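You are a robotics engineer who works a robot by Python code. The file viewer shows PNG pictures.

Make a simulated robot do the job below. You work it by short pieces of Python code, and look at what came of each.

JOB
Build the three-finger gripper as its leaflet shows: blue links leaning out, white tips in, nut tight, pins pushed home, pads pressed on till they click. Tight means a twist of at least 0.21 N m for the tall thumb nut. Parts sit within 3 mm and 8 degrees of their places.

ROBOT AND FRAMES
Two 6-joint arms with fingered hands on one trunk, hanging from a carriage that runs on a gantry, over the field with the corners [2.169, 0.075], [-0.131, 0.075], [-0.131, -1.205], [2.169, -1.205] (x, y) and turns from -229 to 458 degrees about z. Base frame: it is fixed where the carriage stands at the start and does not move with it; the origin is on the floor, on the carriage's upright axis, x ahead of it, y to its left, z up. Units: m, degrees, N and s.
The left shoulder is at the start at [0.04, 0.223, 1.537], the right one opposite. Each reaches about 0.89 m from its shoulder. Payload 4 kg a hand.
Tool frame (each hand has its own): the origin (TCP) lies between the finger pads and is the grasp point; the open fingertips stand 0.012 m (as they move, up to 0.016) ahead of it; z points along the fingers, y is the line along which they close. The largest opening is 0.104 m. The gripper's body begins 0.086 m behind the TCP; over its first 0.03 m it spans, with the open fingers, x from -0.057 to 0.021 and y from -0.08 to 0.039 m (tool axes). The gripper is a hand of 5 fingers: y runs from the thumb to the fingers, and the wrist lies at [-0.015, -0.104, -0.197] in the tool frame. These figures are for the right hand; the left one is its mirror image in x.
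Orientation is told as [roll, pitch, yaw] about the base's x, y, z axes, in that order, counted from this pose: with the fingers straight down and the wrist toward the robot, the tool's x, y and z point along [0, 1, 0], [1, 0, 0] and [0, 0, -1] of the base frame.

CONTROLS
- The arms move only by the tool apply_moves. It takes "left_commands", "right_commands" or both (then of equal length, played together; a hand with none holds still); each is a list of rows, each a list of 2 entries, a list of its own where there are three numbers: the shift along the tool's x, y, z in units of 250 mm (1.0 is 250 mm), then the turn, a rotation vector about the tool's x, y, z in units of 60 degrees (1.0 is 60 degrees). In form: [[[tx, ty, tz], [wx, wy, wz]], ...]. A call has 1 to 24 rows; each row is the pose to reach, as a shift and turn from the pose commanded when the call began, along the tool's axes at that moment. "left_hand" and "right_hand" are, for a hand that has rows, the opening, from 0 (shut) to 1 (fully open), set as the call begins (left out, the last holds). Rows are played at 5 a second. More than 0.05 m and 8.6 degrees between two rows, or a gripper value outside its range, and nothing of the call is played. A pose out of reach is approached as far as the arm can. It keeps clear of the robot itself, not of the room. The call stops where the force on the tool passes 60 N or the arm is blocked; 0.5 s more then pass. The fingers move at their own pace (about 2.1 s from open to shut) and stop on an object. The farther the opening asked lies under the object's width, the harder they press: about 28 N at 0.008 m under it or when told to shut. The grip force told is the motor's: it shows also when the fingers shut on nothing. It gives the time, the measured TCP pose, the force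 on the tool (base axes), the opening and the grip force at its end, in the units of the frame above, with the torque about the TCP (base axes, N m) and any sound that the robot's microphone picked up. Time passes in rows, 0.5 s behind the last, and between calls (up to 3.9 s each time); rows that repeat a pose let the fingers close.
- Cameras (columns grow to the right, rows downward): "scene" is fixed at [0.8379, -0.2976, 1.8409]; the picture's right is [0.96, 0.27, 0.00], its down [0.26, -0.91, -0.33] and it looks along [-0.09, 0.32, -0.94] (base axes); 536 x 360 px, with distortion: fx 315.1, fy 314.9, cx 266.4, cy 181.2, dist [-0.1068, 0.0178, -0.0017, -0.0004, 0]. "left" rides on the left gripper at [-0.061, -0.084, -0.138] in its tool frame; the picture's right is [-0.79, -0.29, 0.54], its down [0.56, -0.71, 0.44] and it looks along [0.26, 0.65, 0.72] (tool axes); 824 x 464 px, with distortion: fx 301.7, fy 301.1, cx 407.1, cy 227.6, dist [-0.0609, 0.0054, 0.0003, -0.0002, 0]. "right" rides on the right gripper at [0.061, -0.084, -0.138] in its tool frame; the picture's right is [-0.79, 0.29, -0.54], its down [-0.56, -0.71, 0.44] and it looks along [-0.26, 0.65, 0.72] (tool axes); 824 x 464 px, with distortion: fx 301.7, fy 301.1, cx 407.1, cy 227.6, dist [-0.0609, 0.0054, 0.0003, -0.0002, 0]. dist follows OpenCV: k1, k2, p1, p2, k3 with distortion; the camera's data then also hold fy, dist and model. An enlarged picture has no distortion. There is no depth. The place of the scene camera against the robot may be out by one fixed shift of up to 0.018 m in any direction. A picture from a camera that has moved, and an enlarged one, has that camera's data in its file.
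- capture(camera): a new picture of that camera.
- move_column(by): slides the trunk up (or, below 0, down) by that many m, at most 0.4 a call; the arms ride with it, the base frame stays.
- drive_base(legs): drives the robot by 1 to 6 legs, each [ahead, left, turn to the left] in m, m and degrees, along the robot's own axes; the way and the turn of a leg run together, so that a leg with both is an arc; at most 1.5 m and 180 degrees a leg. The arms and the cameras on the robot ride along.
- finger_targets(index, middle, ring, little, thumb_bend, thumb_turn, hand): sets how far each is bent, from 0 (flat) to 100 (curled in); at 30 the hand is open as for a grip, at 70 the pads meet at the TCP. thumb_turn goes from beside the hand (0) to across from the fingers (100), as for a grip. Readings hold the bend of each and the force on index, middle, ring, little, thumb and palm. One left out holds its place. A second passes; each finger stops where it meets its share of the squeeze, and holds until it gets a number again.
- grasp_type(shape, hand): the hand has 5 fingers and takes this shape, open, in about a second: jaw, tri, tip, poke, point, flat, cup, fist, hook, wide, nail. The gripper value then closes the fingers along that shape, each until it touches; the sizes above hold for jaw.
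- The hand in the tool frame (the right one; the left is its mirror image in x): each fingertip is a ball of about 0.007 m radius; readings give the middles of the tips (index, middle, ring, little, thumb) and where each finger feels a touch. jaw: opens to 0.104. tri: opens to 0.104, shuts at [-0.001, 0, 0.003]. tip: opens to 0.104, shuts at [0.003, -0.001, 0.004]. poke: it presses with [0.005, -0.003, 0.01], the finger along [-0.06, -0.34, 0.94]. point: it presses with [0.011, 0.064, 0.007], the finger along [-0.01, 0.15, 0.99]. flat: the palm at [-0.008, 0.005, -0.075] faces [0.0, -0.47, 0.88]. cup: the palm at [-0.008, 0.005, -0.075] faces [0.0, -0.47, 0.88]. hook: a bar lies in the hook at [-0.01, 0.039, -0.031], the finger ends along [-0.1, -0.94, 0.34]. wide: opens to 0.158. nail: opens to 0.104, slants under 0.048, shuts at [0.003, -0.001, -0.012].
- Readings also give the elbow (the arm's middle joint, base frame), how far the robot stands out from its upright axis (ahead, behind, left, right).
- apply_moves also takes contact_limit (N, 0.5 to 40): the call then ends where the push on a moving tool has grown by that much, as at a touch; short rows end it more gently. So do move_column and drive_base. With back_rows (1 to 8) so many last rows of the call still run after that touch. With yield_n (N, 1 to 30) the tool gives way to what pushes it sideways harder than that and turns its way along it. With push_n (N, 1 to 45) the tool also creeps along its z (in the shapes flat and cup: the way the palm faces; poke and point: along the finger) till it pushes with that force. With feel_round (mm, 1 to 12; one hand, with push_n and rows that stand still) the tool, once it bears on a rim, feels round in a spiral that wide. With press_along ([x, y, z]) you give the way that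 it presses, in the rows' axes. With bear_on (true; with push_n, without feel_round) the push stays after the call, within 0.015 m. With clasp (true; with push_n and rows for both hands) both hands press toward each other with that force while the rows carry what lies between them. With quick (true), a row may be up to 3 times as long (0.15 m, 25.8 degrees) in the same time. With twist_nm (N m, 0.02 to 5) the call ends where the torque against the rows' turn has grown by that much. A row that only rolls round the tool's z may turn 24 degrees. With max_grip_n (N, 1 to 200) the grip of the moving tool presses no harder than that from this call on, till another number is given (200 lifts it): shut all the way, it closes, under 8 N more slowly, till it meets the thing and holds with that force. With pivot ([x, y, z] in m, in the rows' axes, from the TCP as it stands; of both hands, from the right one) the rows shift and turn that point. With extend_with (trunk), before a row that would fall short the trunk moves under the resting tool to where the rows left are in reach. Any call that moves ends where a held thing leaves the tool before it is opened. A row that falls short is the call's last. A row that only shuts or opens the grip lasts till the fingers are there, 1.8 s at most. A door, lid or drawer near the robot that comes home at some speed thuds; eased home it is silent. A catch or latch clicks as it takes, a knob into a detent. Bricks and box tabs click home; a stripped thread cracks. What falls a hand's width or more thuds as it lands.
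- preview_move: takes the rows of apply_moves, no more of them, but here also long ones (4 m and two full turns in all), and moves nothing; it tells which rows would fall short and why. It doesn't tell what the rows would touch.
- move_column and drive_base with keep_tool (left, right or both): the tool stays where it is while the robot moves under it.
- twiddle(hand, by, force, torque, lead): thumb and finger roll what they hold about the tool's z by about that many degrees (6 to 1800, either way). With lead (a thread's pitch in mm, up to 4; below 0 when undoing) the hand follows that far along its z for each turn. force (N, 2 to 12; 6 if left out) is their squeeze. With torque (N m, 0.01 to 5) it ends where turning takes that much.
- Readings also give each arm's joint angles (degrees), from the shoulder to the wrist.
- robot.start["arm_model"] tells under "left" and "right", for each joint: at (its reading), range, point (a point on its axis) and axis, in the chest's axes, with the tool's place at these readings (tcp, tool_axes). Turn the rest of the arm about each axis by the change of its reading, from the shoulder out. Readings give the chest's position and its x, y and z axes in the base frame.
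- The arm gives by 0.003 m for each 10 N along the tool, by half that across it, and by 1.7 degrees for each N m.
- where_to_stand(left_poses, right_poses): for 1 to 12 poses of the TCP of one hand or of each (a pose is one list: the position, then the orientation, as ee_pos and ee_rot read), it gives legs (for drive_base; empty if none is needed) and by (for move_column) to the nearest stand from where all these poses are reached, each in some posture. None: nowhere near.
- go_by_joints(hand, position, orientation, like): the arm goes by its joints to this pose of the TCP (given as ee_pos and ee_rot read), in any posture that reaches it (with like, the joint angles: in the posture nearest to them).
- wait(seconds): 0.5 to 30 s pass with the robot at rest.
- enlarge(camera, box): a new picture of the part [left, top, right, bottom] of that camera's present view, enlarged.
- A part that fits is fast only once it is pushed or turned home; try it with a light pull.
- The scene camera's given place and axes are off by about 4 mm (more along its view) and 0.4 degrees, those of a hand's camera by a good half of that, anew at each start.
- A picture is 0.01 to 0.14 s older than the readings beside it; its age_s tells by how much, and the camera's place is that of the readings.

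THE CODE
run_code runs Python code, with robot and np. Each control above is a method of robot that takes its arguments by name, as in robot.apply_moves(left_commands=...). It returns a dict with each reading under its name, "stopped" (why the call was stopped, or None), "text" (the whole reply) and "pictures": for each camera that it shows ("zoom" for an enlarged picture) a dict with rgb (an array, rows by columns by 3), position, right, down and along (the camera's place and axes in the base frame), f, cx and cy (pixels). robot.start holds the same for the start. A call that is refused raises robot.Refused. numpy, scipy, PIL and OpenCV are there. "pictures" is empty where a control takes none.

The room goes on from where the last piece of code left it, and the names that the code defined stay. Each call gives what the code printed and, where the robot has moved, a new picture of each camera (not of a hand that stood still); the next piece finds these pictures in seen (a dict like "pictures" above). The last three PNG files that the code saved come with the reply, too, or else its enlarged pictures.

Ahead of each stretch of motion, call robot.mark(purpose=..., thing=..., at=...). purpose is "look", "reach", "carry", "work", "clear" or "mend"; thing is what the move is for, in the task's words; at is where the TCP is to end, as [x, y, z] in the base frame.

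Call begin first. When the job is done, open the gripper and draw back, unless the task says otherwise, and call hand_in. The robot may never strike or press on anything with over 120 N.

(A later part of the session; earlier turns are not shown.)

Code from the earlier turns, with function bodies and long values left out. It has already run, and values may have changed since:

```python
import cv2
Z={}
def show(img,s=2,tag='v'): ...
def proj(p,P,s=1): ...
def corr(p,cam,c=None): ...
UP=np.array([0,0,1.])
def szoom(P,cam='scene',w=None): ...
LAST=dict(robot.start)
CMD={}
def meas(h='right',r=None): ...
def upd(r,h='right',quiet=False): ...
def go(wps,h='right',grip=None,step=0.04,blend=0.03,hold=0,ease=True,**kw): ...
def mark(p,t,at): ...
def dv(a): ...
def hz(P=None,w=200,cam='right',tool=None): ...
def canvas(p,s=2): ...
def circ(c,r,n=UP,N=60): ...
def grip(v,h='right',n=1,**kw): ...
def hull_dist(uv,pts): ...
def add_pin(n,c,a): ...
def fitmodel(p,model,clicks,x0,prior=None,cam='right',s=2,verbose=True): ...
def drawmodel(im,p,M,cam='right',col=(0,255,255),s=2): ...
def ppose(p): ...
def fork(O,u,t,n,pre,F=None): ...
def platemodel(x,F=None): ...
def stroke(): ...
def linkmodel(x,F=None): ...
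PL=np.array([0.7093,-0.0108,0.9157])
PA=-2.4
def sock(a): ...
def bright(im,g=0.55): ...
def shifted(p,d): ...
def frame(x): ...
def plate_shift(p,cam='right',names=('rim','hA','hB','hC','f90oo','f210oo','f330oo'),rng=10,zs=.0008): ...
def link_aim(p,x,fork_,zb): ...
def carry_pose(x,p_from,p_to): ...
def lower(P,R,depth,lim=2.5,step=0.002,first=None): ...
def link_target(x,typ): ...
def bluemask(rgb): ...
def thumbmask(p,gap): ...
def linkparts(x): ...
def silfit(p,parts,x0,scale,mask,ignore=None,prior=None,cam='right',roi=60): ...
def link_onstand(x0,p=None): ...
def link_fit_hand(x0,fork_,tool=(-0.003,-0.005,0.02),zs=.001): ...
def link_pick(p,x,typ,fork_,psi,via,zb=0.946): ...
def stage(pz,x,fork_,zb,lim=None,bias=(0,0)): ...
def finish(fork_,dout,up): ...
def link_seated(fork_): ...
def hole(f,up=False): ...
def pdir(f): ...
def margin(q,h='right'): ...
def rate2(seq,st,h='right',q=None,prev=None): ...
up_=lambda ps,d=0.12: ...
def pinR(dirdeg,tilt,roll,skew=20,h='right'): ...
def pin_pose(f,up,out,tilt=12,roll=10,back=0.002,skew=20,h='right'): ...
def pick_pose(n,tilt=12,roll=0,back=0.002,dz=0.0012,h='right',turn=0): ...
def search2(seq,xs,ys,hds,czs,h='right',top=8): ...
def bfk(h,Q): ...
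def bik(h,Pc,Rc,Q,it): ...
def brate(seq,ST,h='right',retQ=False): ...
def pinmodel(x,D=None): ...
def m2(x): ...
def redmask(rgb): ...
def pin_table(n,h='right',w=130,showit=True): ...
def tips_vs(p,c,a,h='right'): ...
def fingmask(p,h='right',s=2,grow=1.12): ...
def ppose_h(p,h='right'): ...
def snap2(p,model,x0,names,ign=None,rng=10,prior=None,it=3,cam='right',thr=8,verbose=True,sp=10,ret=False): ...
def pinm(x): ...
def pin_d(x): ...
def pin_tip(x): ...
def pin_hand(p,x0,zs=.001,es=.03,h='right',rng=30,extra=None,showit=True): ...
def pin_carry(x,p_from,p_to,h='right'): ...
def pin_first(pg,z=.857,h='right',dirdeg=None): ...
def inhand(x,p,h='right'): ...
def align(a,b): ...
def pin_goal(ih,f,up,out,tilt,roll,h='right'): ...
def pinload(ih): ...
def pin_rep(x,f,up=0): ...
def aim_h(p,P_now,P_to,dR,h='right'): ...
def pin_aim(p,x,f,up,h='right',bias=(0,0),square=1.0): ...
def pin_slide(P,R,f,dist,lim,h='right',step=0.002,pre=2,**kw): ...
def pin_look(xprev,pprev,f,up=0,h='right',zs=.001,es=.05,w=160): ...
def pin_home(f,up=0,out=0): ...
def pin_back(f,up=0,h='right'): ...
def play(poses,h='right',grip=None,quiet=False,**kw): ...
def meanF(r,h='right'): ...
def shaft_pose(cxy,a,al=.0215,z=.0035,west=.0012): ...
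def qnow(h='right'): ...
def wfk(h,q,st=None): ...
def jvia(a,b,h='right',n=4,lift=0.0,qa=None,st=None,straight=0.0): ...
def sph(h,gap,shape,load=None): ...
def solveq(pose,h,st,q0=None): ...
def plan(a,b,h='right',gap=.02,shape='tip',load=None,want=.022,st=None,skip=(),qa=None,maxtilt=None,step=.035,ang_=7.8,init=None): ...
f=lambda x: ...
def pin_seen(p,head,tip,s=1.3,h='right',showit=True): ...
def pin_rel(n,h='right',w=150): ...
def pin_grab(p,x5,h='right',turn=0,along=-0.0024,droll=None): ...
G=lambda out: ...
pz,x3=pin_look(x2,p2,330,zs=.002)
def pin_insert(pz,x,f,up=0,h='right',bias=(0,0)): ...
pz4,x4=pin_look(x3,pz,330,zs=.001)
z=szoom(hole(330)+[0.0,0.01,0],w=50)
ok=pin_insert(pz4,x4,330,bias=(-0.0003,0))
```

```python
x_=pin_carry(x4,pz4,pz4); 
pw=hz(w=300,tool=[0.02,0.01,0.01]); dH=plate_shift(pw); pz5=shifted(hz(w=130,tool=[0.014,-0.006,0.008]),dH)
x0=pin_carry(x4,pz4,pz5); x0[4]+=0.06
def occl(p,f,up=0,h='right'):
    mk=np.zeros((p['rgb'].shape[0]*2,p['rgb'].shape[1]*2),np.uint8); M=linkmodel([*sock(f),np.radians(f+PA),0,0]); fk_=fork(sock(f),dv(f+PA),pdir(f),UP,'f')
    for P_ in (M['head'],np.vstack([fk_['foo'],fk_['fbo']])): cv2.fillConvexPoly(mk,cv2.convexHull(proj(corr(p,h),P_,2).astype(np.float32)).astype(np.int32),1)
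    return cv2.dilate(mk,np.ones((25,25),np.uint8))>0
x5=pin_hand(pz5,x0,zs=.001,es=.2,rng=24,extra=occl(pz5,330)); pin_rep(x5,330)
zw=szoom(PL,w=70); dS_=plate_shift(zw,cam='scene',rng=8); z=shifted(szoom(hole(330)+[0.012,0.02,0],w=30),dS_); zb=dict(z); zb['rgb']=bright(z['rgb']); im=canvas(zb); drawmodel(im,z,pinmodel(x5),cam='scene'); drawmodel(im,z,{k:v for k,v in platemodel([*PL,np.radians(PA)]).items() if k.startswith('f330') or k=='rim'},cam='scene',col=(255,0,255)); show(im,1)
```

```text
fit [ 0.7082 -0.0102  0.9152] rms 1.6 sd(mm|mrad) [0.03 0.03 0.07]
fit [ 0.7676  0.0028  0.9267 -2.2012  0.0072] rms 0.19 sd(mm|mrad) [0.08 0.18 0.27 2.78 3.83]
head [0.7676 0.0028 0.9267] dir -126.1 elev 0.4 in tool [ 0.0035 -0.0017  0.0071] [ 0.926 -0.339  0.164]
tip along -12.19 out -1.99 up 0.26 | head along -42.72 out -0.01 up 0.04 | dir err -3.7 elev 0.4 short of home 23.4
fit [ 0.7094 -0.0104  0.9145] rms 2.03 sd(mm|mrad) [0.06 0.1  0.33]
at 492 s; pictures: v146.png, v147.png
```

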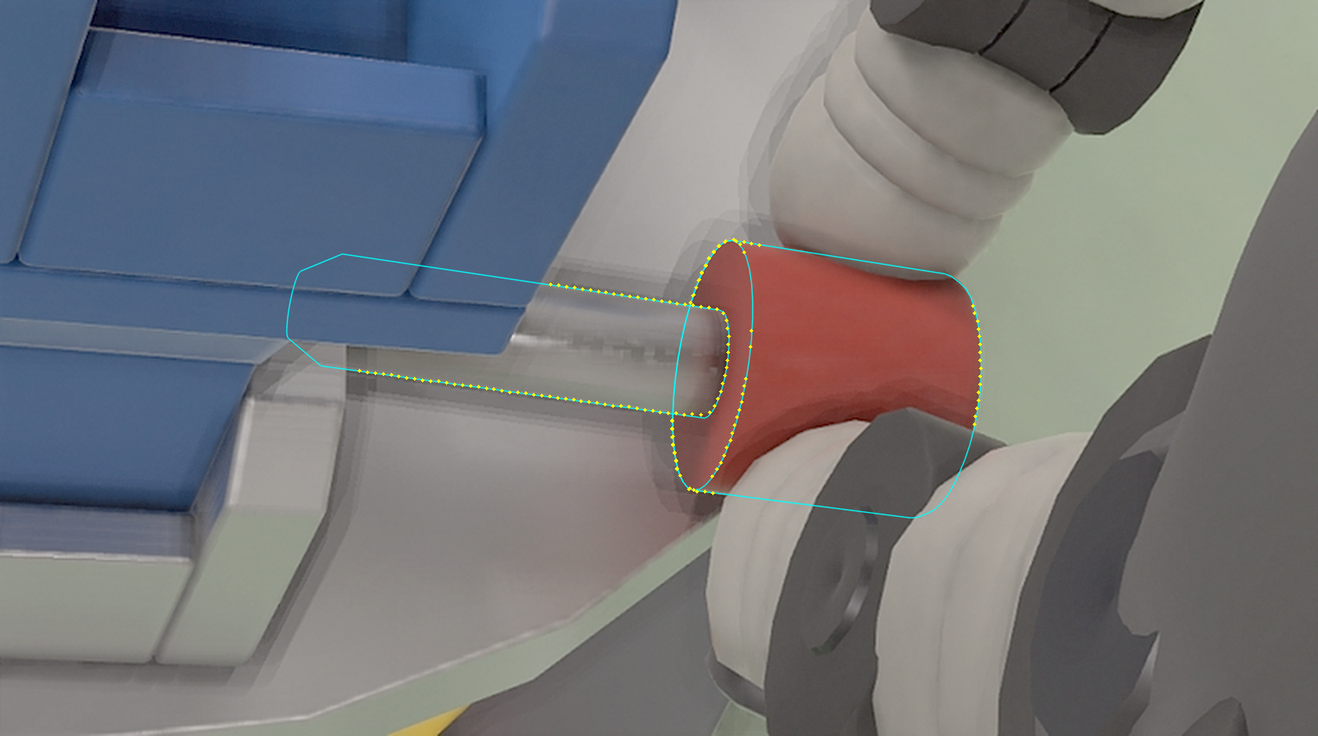

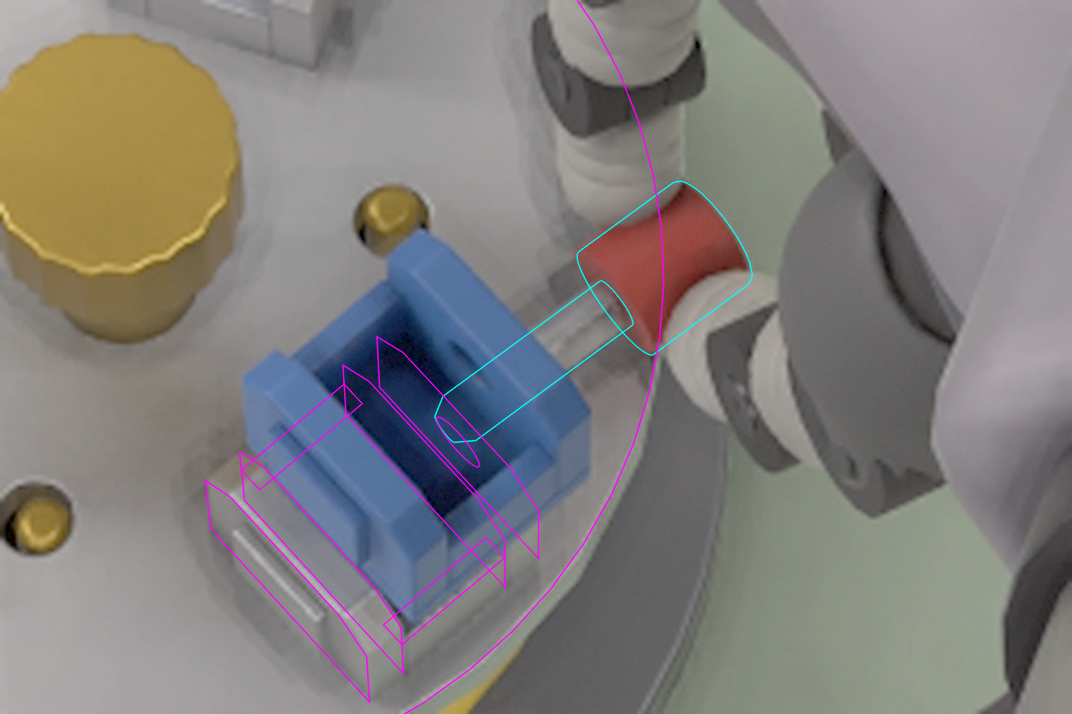

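```python
c,R=CMD['right']; mark('mend','pin',c-0.0025*pdir(330))
play([(c-0.003*pdir(330),R)]*2)
pz6,x6=pin_look(x5,pz5,330,zs=.002,es=.1); print(LAST['right_fingertips'])
```

```text
t=492.2 pos [0.7712, 0.009, 0.9312] rot [13.2, -6.9, 123.8] F [0.2, -0.3, -0.6] M [0.01, 0.0, -0.01] gap 0.0085 grip 5.8 ff [5.1, 0.0, 0.0, 0.1, 4.8, 0.0] | stop: None | right joints allow a turn about the tool's z of: [20.0, -70.0]
fit [ 0.709  -0.0102  0.9151] rms 1.47 sd(mm|mrad) [0.03 0.03 0.07]
fit [ 0.7678  0.0041  0.9254 -2.2574  0.0095] rms 0.27 sd(mm|mrad) [0.11 0.23 0.36 3.73 4.49]
head [0.7678 0.0041 0.9254] dir -129.3 elev 0.5 in tool [ 0.004  -0.0018  0.0073] [ 0.942 -0.288  0.174]
tip along -13.58 out -4.25 up -1.05 | head along -43.95 out -0.55 up -1.34 | dir err -6.9 elev 0.5 short of home 24.7
[[0.0054, 0.0099, 0.0043], [-0.0094, -0.0018, -0.0586], [-0.0273, -0.0042, -0.0649], [-0.043, -0.0068, -0.0705], [0.0012, -0.0131, 0.0035]]
at 492 s; pictures: scene, v148.png
```

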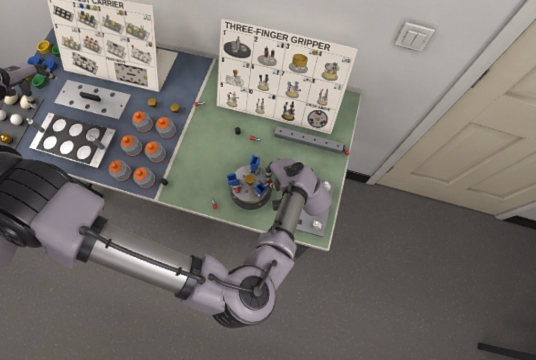

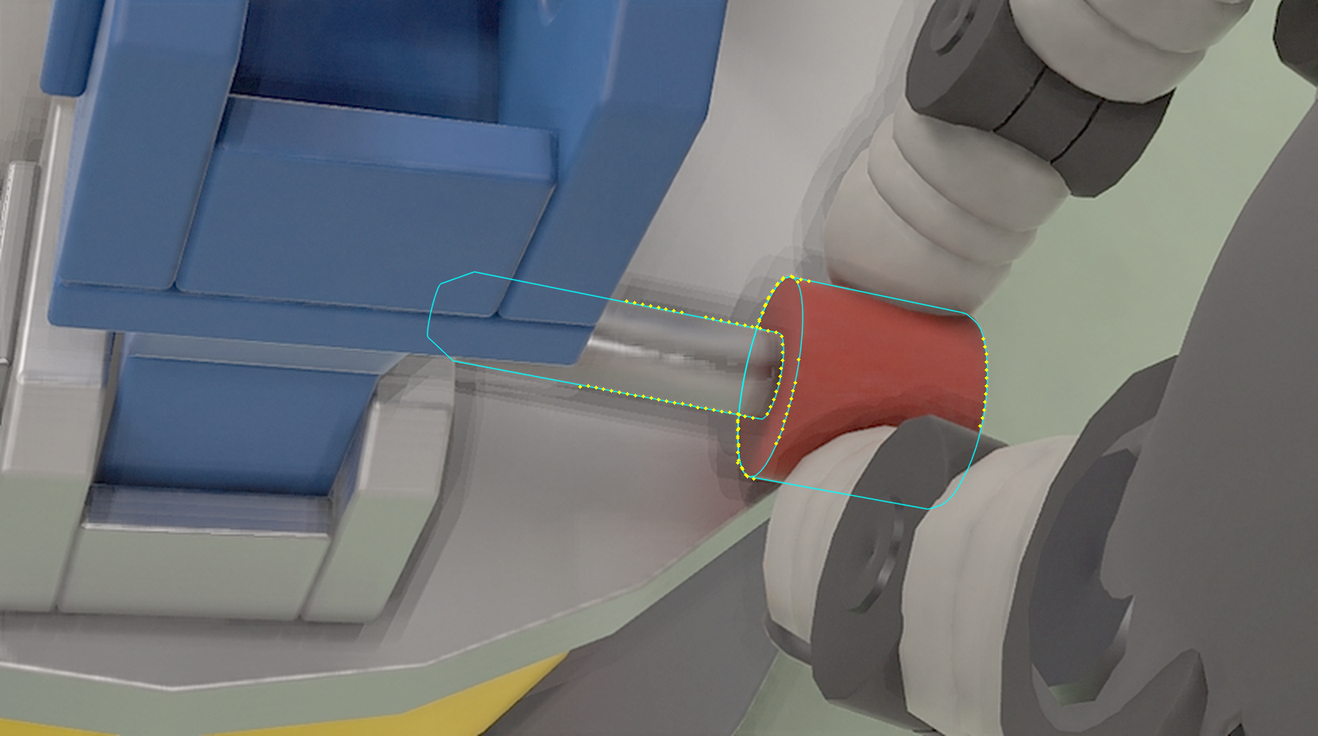

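```python
P,R=pin_aim(pz6,x6,330,0,bias=(0.0002,0)); d=pdir(330)
play([(P-0.002*d,R),(P-0.002*d,R),(P-0.001*d,R),(P,R),(P,R)]); print(LAST['right_fingertips'])
pz7,x7=pin_look(x6,pz6,330,zs=.002,es=.1)
```

```text
t=493.4 pos [0.772, 0.0104, 0.9331] rot [12.4, -7.0, 130.5] F [-0.5, -0.4, 0.2] M [0.0, -0.01, 0.0] gap 0.0099 grip 5.5 ff [4.8, 0.0, 0.0, 0.0, 4.5, 0.0] | stop: None | right joints allow a turn about the tool's z of: [30.0, -60.0]
[[0.0054, 0.0099, 0.0043], [-0.0094, -0.0018, -0.0586], [-0.0273, -0.0042, -0.0649], [-0.043, -0.0068, -0.0705], [-0.0011, -0.0126, 0.0016]]
fit [ 0.7094 -0.0102  0.9156] rms 1.48 sd(mm|mrad) [0.04 0.02 0.06]
fit [ 0.7711  0.0031  0.9306 -2.1793 -0.0778] rms 0.85 sd(mm|mrad) [0.16 0.28 0.43 5.09 5.52]
head [0.7711 0.0031 0.9306] dir -124.9 elev -4.5 in tool [ 0.0044 -0.0037  0.0039] [ 0.932 -0.259  0.252]
tip along -14.34 out 1.39 up 1.56 | head along -44.82 out 2.71 up 3.94 | dir err -2.5 elev -4.5 short of home 25.5
at 493 s; pictures: scene, right, v149.png
```

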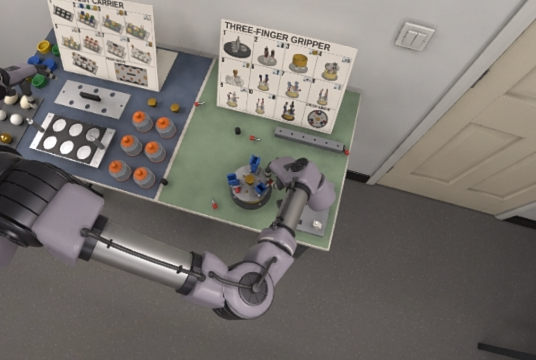

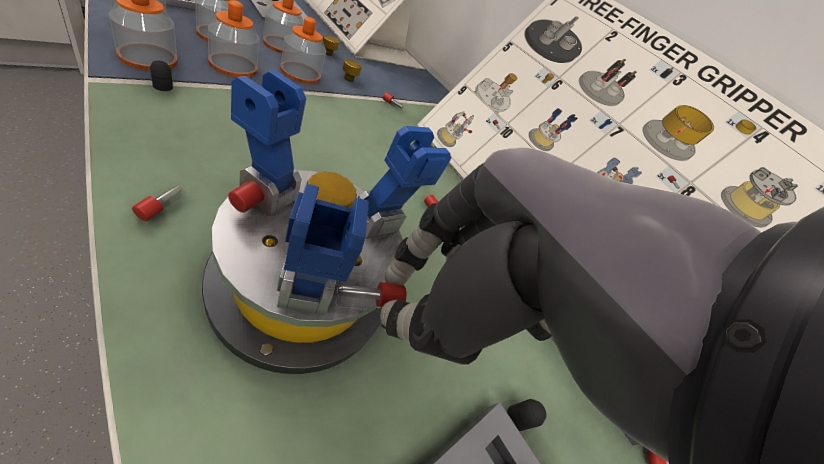

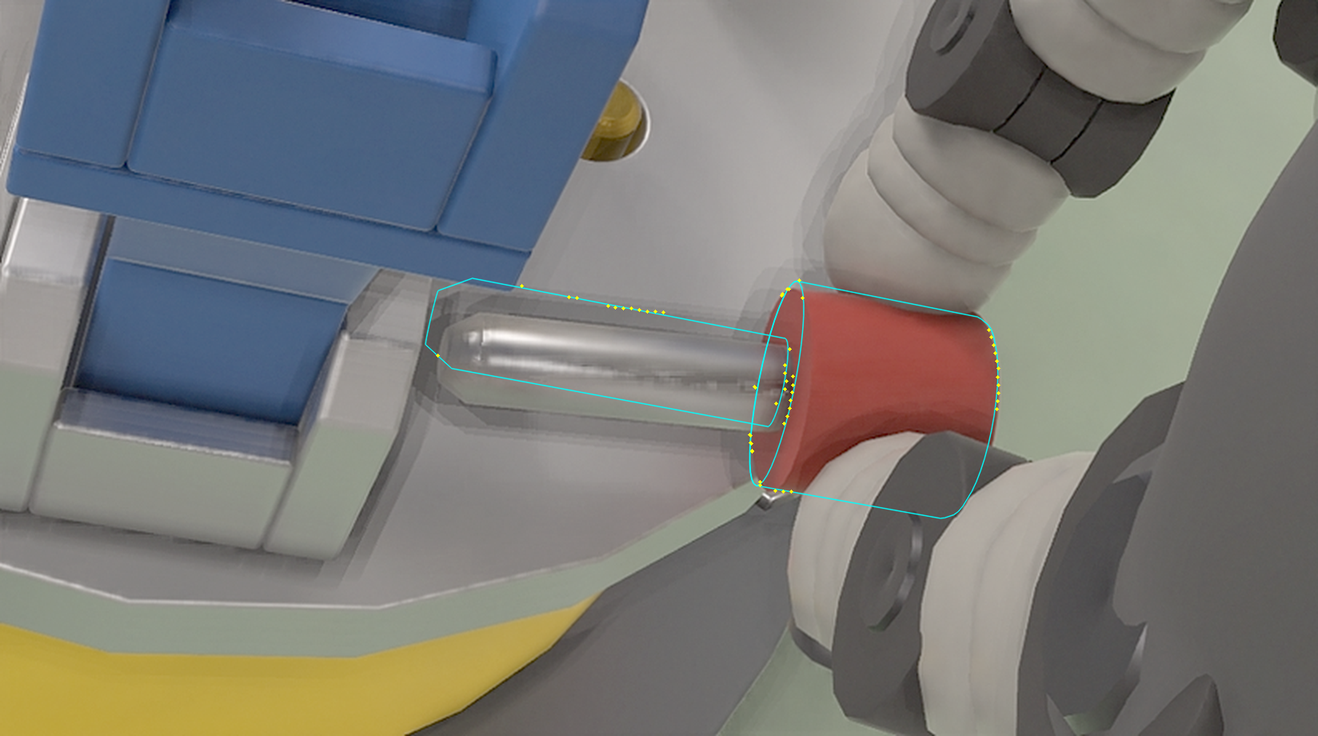

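```python
def pin_look(xprev,pprev,f,up=0,h='right',zs=.002,es=.06,w=150,showit=True):
    sg=1 if h=='right' else -1
    pw=hz(w=300,tool=[0.02*sg,0.01,0.01],cam=h); dH=plate_shift(pw,cam=h) if not up else link_shift(pw,f,h); pz=shifted(hz(w=w,tool=[0.016*sg,-0.007,0.008],cam=h),dH)
    x0=pin_carry(xprev,pprev,pz,h); oc=occl(pz,f,up,h); pb=dict(pz); pb['rgb']=bright(pz['rgb']); ig=fingmask(pz,h)|oc; best=None
    for da in (0,-.07,.07):
        x1=x0.copy(); x1[3]+=da
        x,cl=snap2(pb,pinm,x1,['head','shaft','face'],ig,rng=18,it=4,cam=h,thr=6,prior=lambda x:[(x[2]-x0[2])/zs*2,(x[4]-x0[4])/es*2],ret=True,verbose=False)
        M=pinm(x); sc_=sum(int((np.abs(hull_dist(proj(corr(pz,h),M[k],2),np.array(v,float)))<1.5).sum()) for k,v in cl.items())
        if best is None or sc_>best[0]: best=(sc_,x,cl)
    sc_,x,cl=best; ih_=inhand(x,pz,h); print('pts',sc_,'in tool',ih_[0].round(4),ih_[1].round(3),'thumb',LAST[h+'_fingertips'][4]); pin_rep(x,f,up)
    if showit:
        im=canvas(pb); drawmodel(im,pz,pinm(x),cam=h); drawmodel(im,pz,{'s':pinmodel(pin_home(f,up,0.0236))['shaft']},cam=h,col=(255,0,255))
        for v in cl.values():
            for u in v: cv2.circle(im,(int(u[0]),int(u[1])),2,(255,255,0),-1)
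        show(im,.7)
    return pz,x
pz7,x7=pin_look(x4,pz4,330)
for i in range(2):
    upd(robot.wait(seconds=0.7),quiet=True); print(LAST['time'],LAST['right_finger_force'],LAST['right_bend']); pz7,x7=pin_look(x7,pz7,330,showit=i==1)
```

```text
fit [ 0.7094 -0.0102  0.9156] rms 1.44 sd(mm|mrad) [0.04 0.02 0.06]
pts 186 in tool [ 0.0031 -0.0015  0.0075] [ 0.912 -0.371  0.175] thumb [-0.0011, -0.0126, 0.0016]
tip along -15.66 out 2.96 up -0.23 | head along -46.15 out 0.42 up 0.42 | dir err 4.8 elev -1.2 short of home 26.8
494.1 6.1 [68.0, 100.0, 100.0, 100.0, 66.0, 100.0]
fit [ 0.7097 -0.0101  0.916 ] rms 1.49 sd(mm|mrad) [0.04 0.02 0.06]
pts 173 in tool [ 0.0035 -0.0016  0.0075] [ 0.927 -0.332  0.173] thumb [-0.0005, -0.0129, 0.0021]
tip along -15.06 out 1.58 up -0.36 | head along -45.63 out 0.30 up -0.03 | dir err 2.4 elev -0.6 short of home 26.3
494.8 5.8 [68.0, 100.0, 100.0, 100.0, 66.0, 100.0]
fit [ 0.7098 -0.0102  0.916 ] rms 1.44 sd(mm|mrad) [0.04 0.02 0.06]
pts 172 in tool [ 0.0036 -0.0016  0.0076] [ 0.93  -0.323  0.174] thumb [-0.0005, -0.0129, 0.0021]
tip along -14.97 out 1.16 up -0.34 | head along -45.55 out 0.19 up -0.02 | dir err 1.8 elev -0.6 short of home 26.2
at 495 s; pictures: scene, v150.png, v151.png
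```

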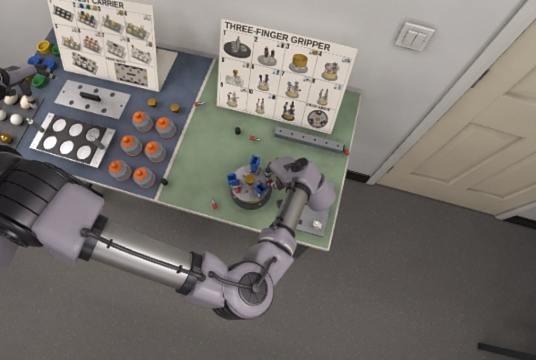

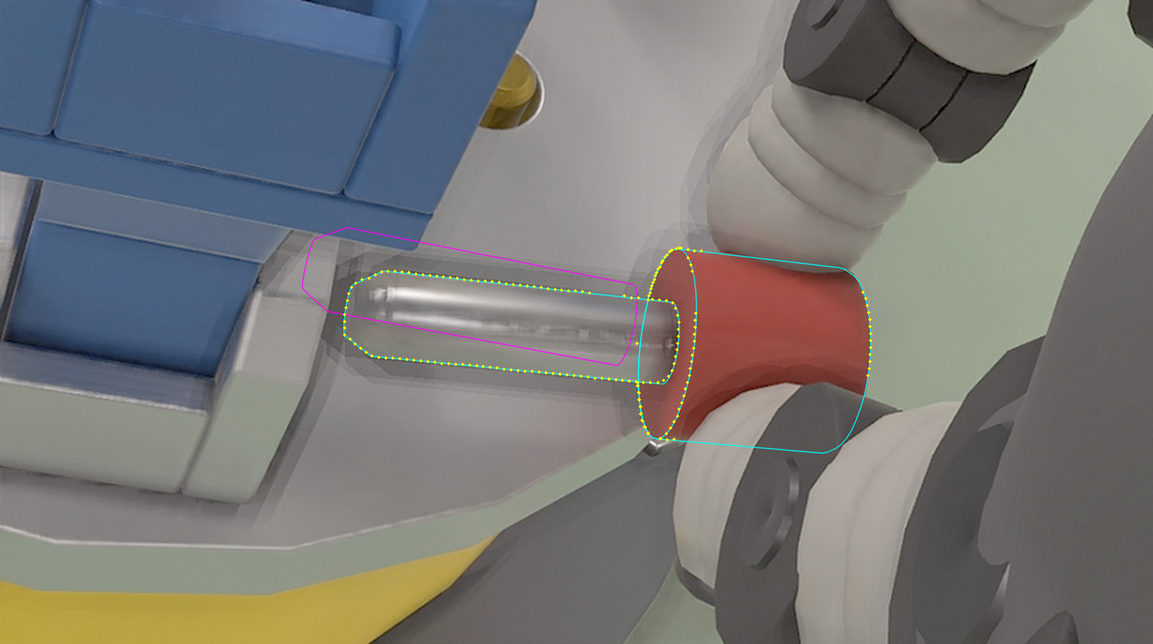

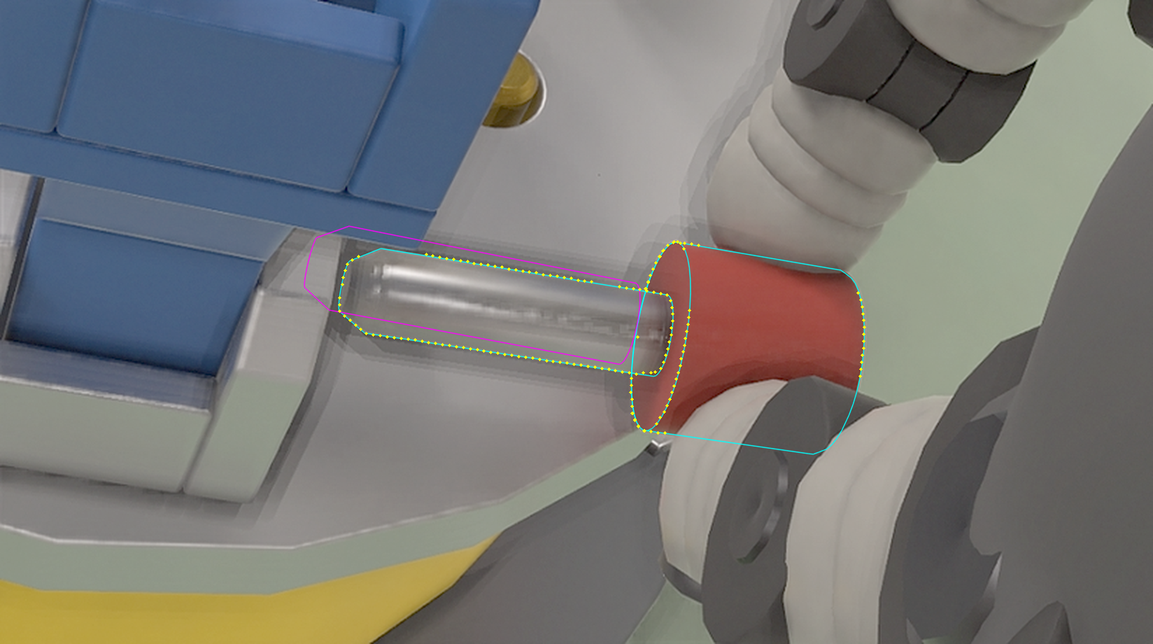

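```python
P,R=pin_aim(pz7,x7,330,0,bias=(0.0002,0.0001),square=0.7); mark('work','pin',P+pdir(330)*.026)
r=pin_slide(P,R,330,0.013,2.5,step=.002,pre=1); print(LAST['right_fingertips'][4])
pz8,x8=pin_look(x7,pz7,330)
```

```text
t=496.4 pos [0.7704, 0.0067, 0.9331] rot [13.1, -6.9, 129.4] F [0.1, 0.3, 0.9] M [-0.01, 0.03, 0.02] gap 0.0092 grip 6.1 ff [4.8, 0.0, 0.0, 0.0, 4.5, 0.0] | stop: stopped in row 5 (right hand): the force on the tool changed by as much as was asked; the commanded pose now lies on the row's line, as far along as the tool got | right joints allow a turn about the tool's z of: [20.0, -60.0] / stopped in row 5 (right hand): the force on the tool changed by as much as was asked; the commanded pose now lies on the row's line, as far along as the tool got
  ended 8.7 mm from aim
moved 4.0 F along -0.3 out -0.1 up 0.9
[-0.0005, -0.0129, 0.0021]
fit [ 0.7082 -0.0094  0.915 ] rms 1.45 sd(mm|mrad) [0.03 0.02 0.06]
pts 152 in tool [ 0.0035 -0.0017  0.0072] [ 0.935 -0.312  0.166] thumb [-0.0005, -0.0129, 0.0021]
tip along -11.33 out 0.56 up 1.04 | head along -41.93 out 0.47 up 0.63 | dir err 0.2 elev 0.8 short of home 22.6
at 496 s; pictures: scene, right, v152.png
```

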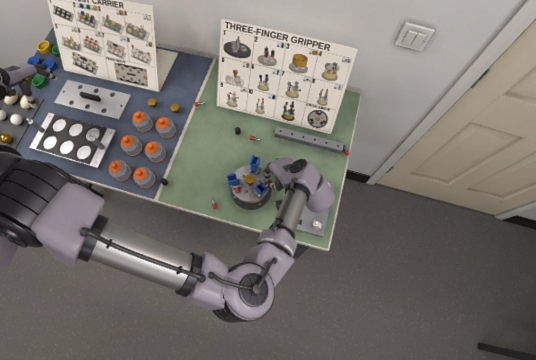

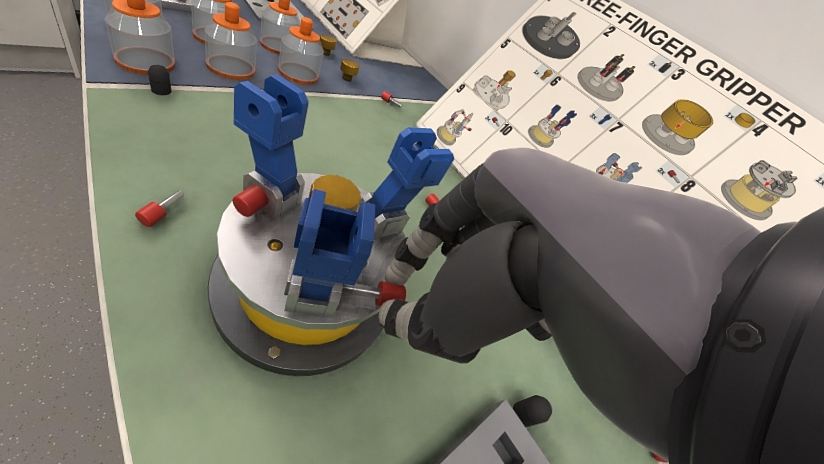

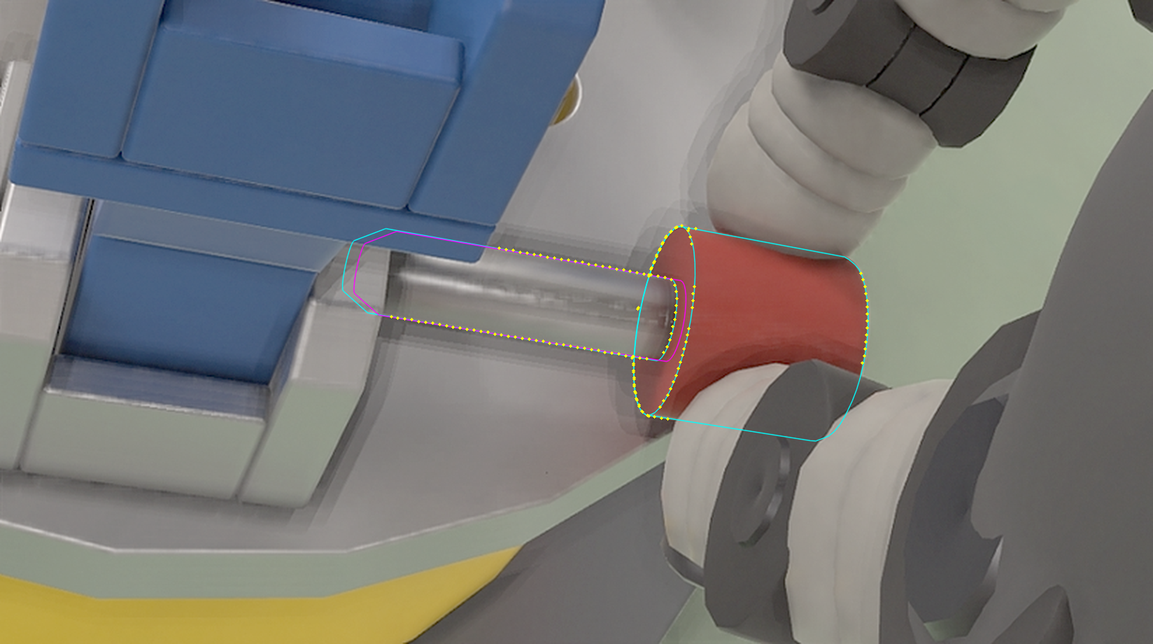

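```python
zw=szoom(PL+[0.01,0,0],w=50); dS_=plate_shift(zw,cam='scene',rng=8,zs=.0002)
zb=dict(shifted(zw,dS_)); zb['rgb']=bright(zw['rgb']); im=canvas(zb); drawmodel(im,zb,pinmodel(x8),cam='scene'); drawmodel(im,zb,pinmodel(pin_home(210)),cam='scene'); drawmodel(im,zb,platemodel([*PL,np.radians(PA)]),cam='scene',col=(255,0,255)); show(im,1.4)
z=shifted(szoom(hole(330)+[0.012,0.02,0],w=26),dS_); zb=dict(z); zb['rgb']=bright(z['rgb']); im=canvas(zb); drawmodel(im,z,pinmodel(pin_home(330,0,.0226)),cam='scene'); show(im,1)
pw=hz(w=200,tool=[0.04,-0.005,0.01]); dH=plate_shift(hz(w=300,tool=[0.02,0.01,0.01])); pw=shifted(pw,dH); pb=dict(pw); pb['rgb']=bright(pw['rgb']); im=canvas(pb); drawmodel(im,pw,platemodel([*PL,np.radians(PA)]),col=(255,0,255)); show(im,1)
```

```text
fit [ 0.7095 -0.0106  0.9147] rms 1.86 sd(mm|mrad) [0.06 0.11 0.34]
fit [ 0.7082 -0.0094  0.915 ] rms 1.52 sd(mm|mrad) [0.03 0.02 0.06]
at 496 s; pictures: v153.png, v154.png, v155.png
```

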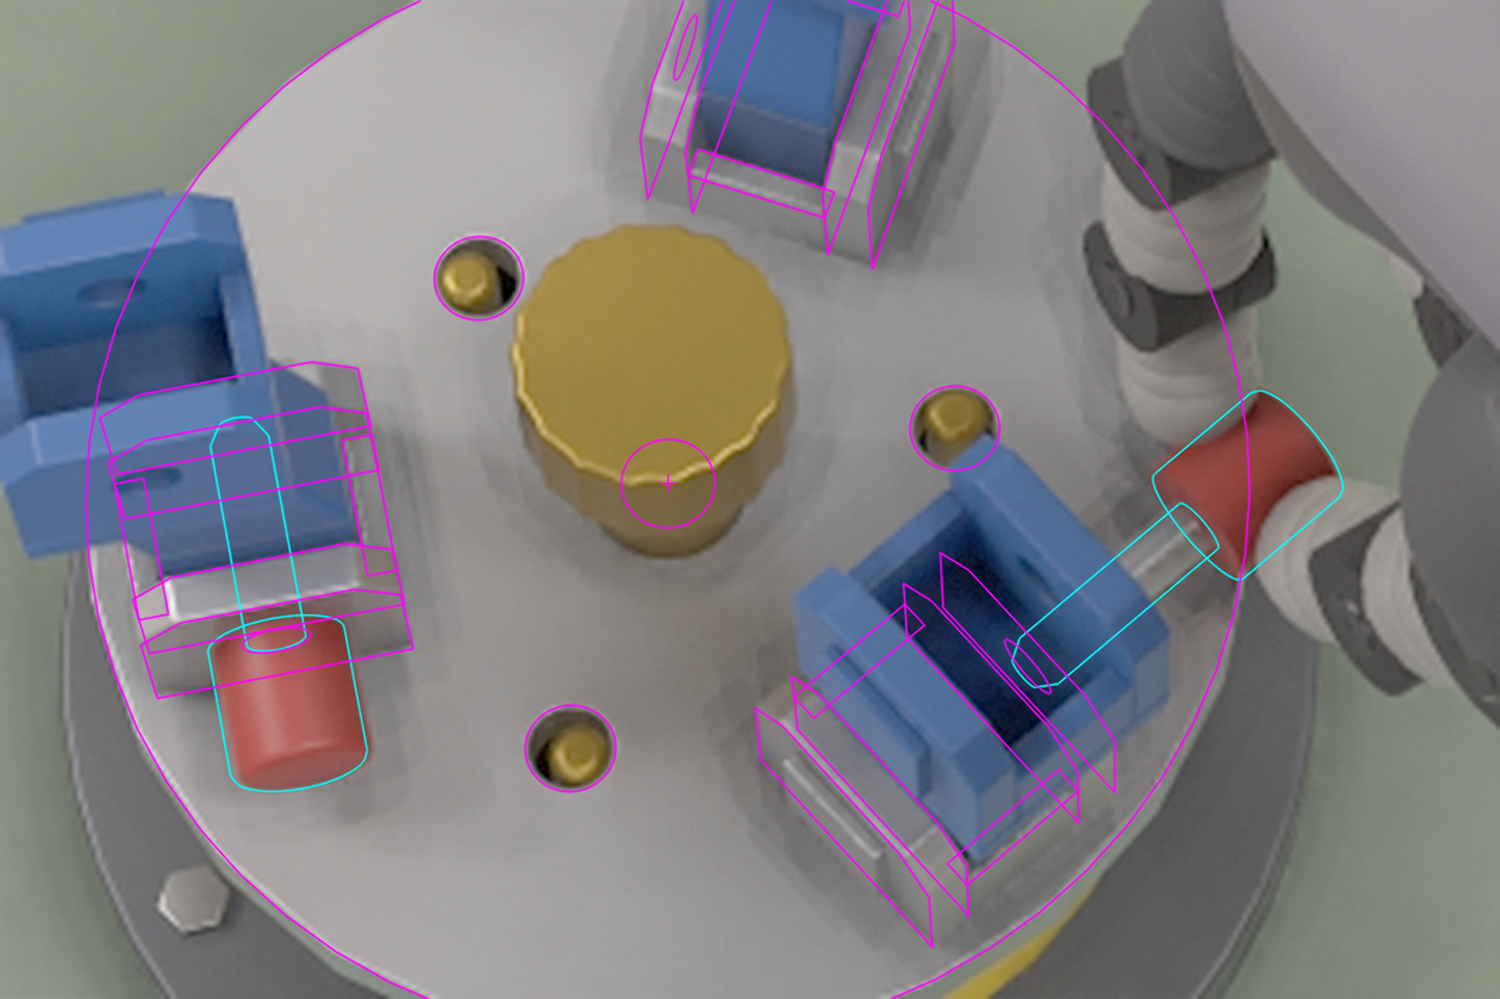

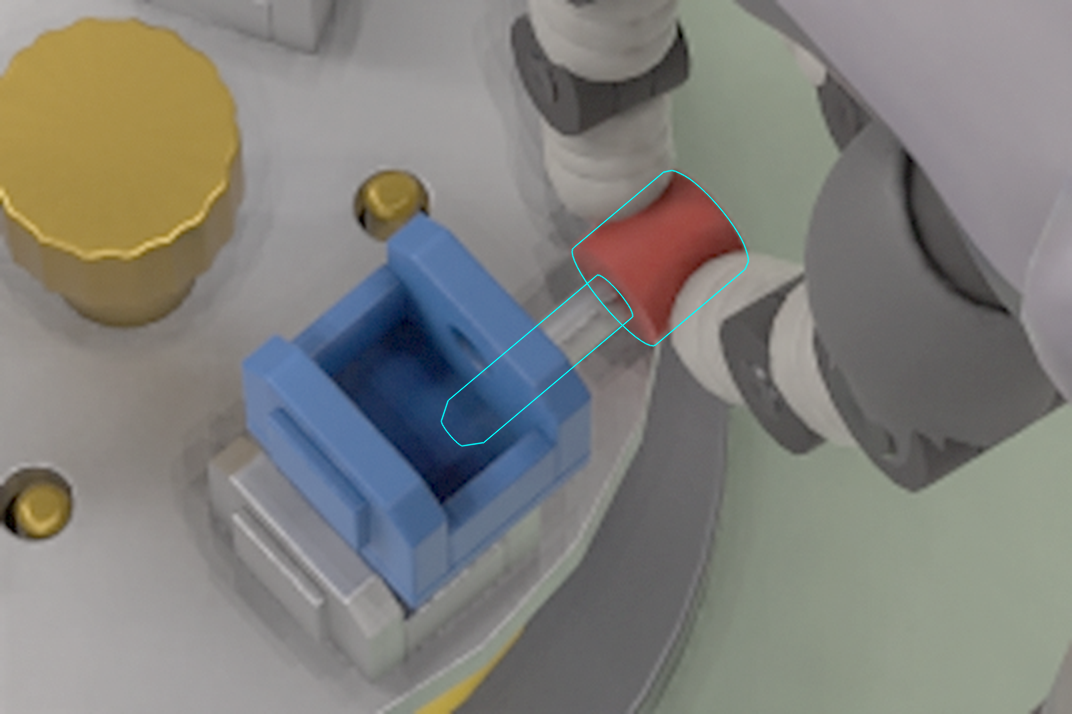

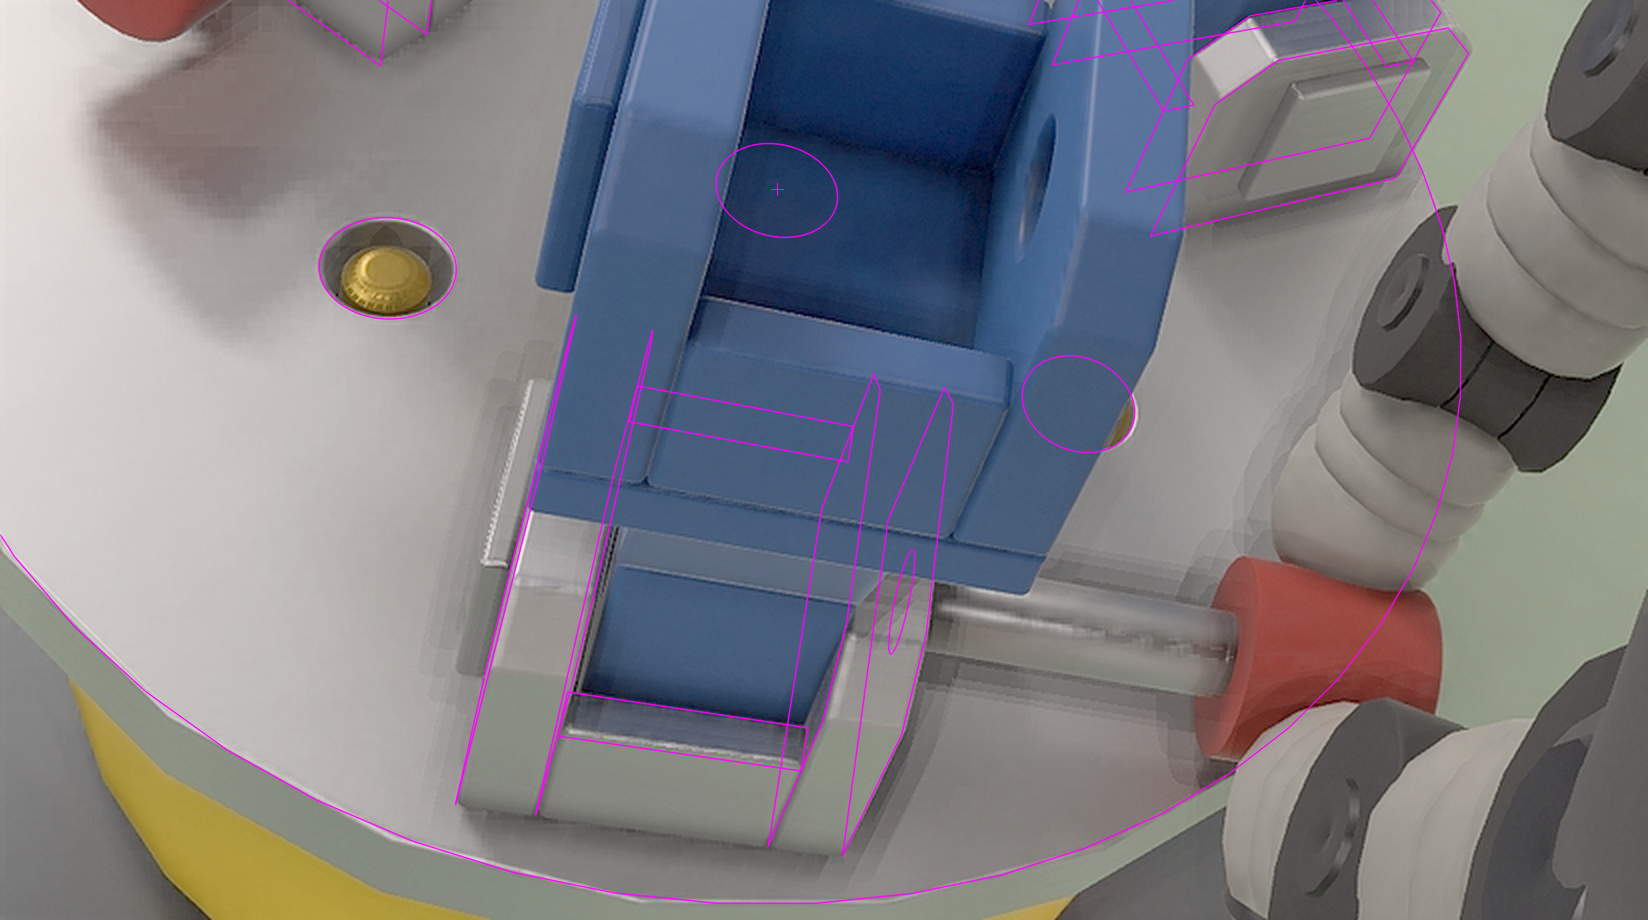

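```python
HZ=[.0118,.0638]
def hole(f,up=False): return sock(f)+([0,0,HZ[0]] if not up else .008*dv(f+PA)+[0,0,HZ[1]])
c,R=CMD['right']; P=c+[0,0,.0012]+0.0002*dv(327.6)
r=pin_slide(P,R,330,0.011,3.0,step=.002,pre=1); print(LAST['right_fingertips'][4])
if not r['stopped']:
    P,R=CMD['right']; r=pin_slide(P,R,330,0.016,4.0,step=.002,pre=0); pin_back(330)
else: pz9,x9=pin_look(x8,pz8,330)
```

```text
t=498.1 pos [0.7642, -0.002, 0.9346] rot [13.1, -6.9, 129.4] F [0.2, 0.0, -0.2] M [-0.01, -0.02, 0.0] gap 0.0087 grip 5.5 ff [4.8, 0.1, 0.0, 0.0, 4.7, 0.0] | stop: None | right joints allow a turn about the tool's z of: [20.0, -70.0]
moved 10.7 F along -0.1 out 0.2 up -0.2
[-0.0015, -0.0117, 0.0026]
t=500.8 pos [0.7563, -0.0136, 0.9354] rot [13.0, -6.8, 129.4] F [3.0, 1.8, -0.6] M [0.0, 0.03, 0.03] gap 0.0088 grip 6.4 ff [4.3, 0.0, 0.0, 0.0, 5.8, 0.0] | stop: stopped in row 8 (right hand): the force on the tool changed by as much as was asked; the commanded pose now lies on the row's line, as far along as the tool got | right joints allow a turn about the tool's z of: [20.0, -70.0] / stopped in row 8 (right hand): the force on the tool changed by as much as was asked; the commanded pose now lies on the row's line, as far along as the tool got
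  ended 2.8 mm from aim
moved 14.0 F along -3.1 out 1.6 up -0.6
fit [ 0.7087 -0.0094  0.916 ] rms 1.59 sd(mm|mrad) [0.04 0.03 0.06]
at 501 s; pictures: scene, right, v156.png
```

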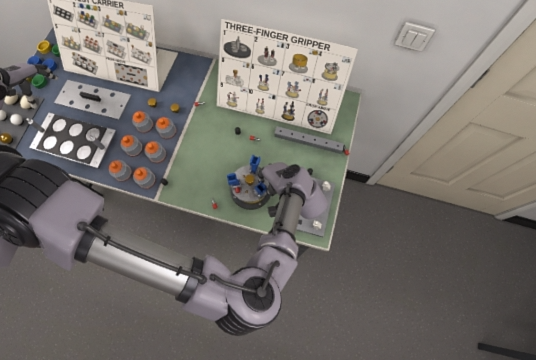

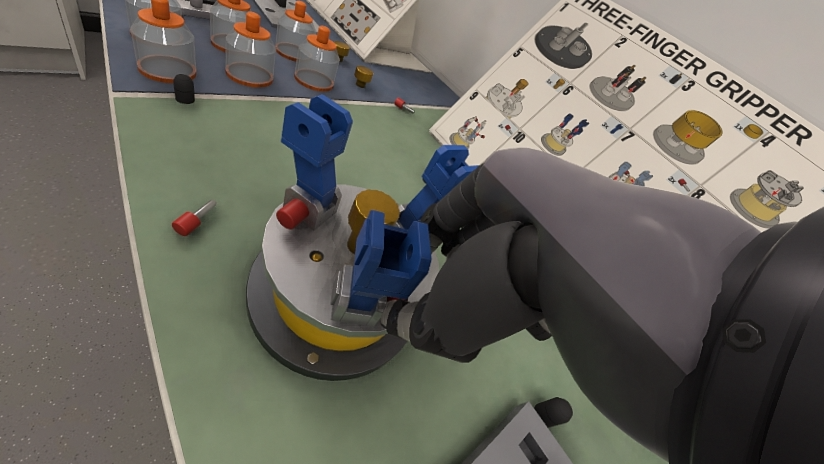

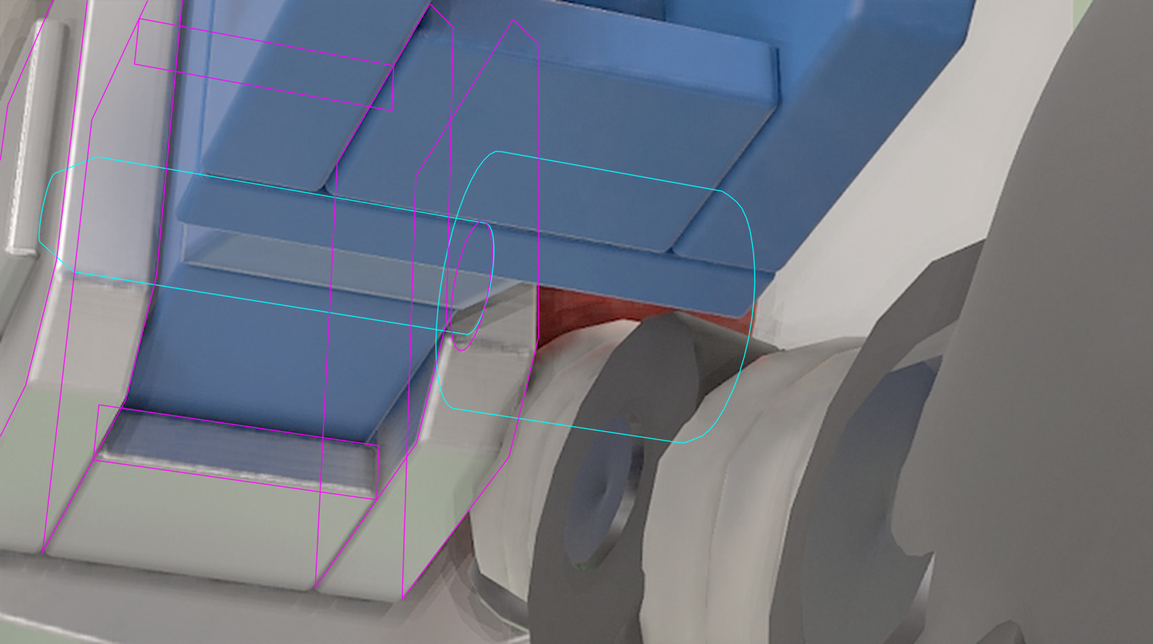

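```python
def pin_leave(f,up=0,h='right',back=.020,rise=.013):
    c,R=CMD[h]; d=pdir(f); A_=(c-back*d+[0,0,rise]+0.001*dv(f+PA),R); mark('clear','pin',A_[0]); grip(0.2,h)
    go([(c-0.009*d+[0,0,.003],R),A_],h,step=.012,blend=.004); add_pin(('U' if up else 'L')+str(f),pin_home(f,up)[:3],f+PA-90); pin_back(f,up,h)
pin_leave(330)
TD=dict(hf=.025,ht=.048,ot=.008,lt=.008,rp=.005,hp=.010,op=.008)
def tipmodel(x,D=None):
    """x: foot bottom centre, direction of the lean, tilts"""
    D=D or TD; b,F=frame(x); Pt=lambda *a:b+F@np.array(a); n=F[:,2]
    M={'foot':np.array([Pt(a,bb,c) for a in (-.01,.01) for bb in (-.007,.007) for c in (0,D['hf'])]),
       'slant':np.array([Pt(a,bb,D['hf']) for a in (-.01,.01) for bb in (-.007,.007)]+[Pt(D['ot']+a,bb,D['ht']) for a in (-D['lt'],D['lt']) for bb in (-.007,.007)]),
       'top':np.array([Pt(D['ot']+a,bb,D['ht']) for a in (-D['lt'],D['lt']) for bb in (-.007,.007)]),
       'peg':np.vstack([circ(Pt(D['op'],0,D['ht']+c),r,n,32) for c,r in ((0,D['rp']),(D['hp']-.001,D['rp']),(D['hp'],D['rp']-.001))]),
       'h+':circ(Pt(0,.007,.012),.0033,F[:,1]),'h-':circ(Pt(0,-.007,.012),.0033,F[:,1])}
    return M
k=2/1.5; S_=lambda *L:[(u*k,v*k) for u,v in L]
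def tm(y):
    D=dict(hf=y[4],ht=y[5],ot=y[6],lt=y[7],rp=y[8],hp=y[9],op=y[10]); x=np.r_[y[:3],y[3]]; M=tipmodel(x,D); b,F=frame(x); Pt=lambda *a:b+F@np.array(a)
    M.update({'a':Pt(-.01,.007,D['hf']),'b':Pt(.01,.007,D['hf']),'c':Pt(-.01,-.007,D['hf']),'d':Pt(D['ot']-D['lt'],.007,D['ht']),'e':Pt(D['ot']+D['lt'],.007,D['ht']),'f':Pt(D['ot']+D['lt'],-.007,D['ht']),'g':Pt(D['ot']-D['lt'],-.007,D['ht']),
     'e1':np.array([Pt(-.01,.007,0),Pt(-.01,.007,.02)]),'e2':np.array([Pt(.01,.007,0),Pt(.01,.007,.02)]),'hc':Pt(0,.007,.012),'pt':Pt(D['op'],0,D['ht']+D['hp'])}); return M
print(frame(np.r_[0,0,0,np.pi])[1])
cl={'a':S_((465,138)),'b':S_((385,393)),'c':S_((597,198)),'d':S_((567,265)),'e':S_((505,510)),'f':S_((665,576)),'g':S_((716,336)),'e1':S_((385,151)),'e2':S_((305,397)),'hc':S_((348,272)),'pt':S_((706,415)),
    'peg':S_((557,415),(570,370),(610,342),(680,336),(740,365),(757,415),(742,472),(700,500),(640,500),(590,488),(565,455))}
y=fitmodel(Z['tip1_h3'],tm,cl,[.9426,.055,.856,np.pi,.025,.048,.008,.008,.005,.01,.008],prior=lambda y:[(y[2]-.856)/.002]); print((y[4:]*1000).round(1),np.degrees(y[3]))
pb=dict(Z['tip1_h3']); im=canvas(pb); drawmodel(im,pb,tipmodel(y[:4],dict(zip(TD,y[4:])))); show(im,.7)
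```

```text
t=502.1 pos [0.7567, -0.0155, 0.936] rot [13.1, -6.8, 129.4] F [-0.2, 0.7, 0.2] M [-0.02, -0.01, -0.01] gap 0.0209 grip 0.2 ff [0.0, 0.0, 0.1, 0.1, 0.5, 0.0] | stop: None | right joints allow a turn about the tool's z of: [20.0, -70.0]
t=503.4 pos [0.7672, 0.0012, 0.9477] rot [13.1, -6.8, 129.4] F [0.5, 0.4, -0.1] M [0.0, -0.02, -0.01] gap 0.0227 grip 0.0 ff [0.1, 0.0, 0.1, 0.0, 0.0, 0.0] | stop: None | right joints allow a turn about the tool's z of: [20.0, -60.0]
fit [ 0.7089 -0.0093  0.9158] rms 1.42 sd(mm|mrad) [0.03 0.02 0.06]
[[-1.  0.  0.]
 [ 0.  1.  0.]
 [ 0. -0.  1.]]
fit [0.9437 0.0535 0.8518 3.1417 0.0263 0.0502 0.0099 0.008  0.005  0.012  0.0099] rms 0.78 sd(mm|mrad) [0.24 0.5  1.14 4.52 0.36 0.41 0.1  0.07 0.06 0.21 0.1 ]
[26.3 50.2  9.9  8.   5.  12.   9.9] 180.00630594720957
at 503 s; pictures: scene, right, v157.png, v158.png
```

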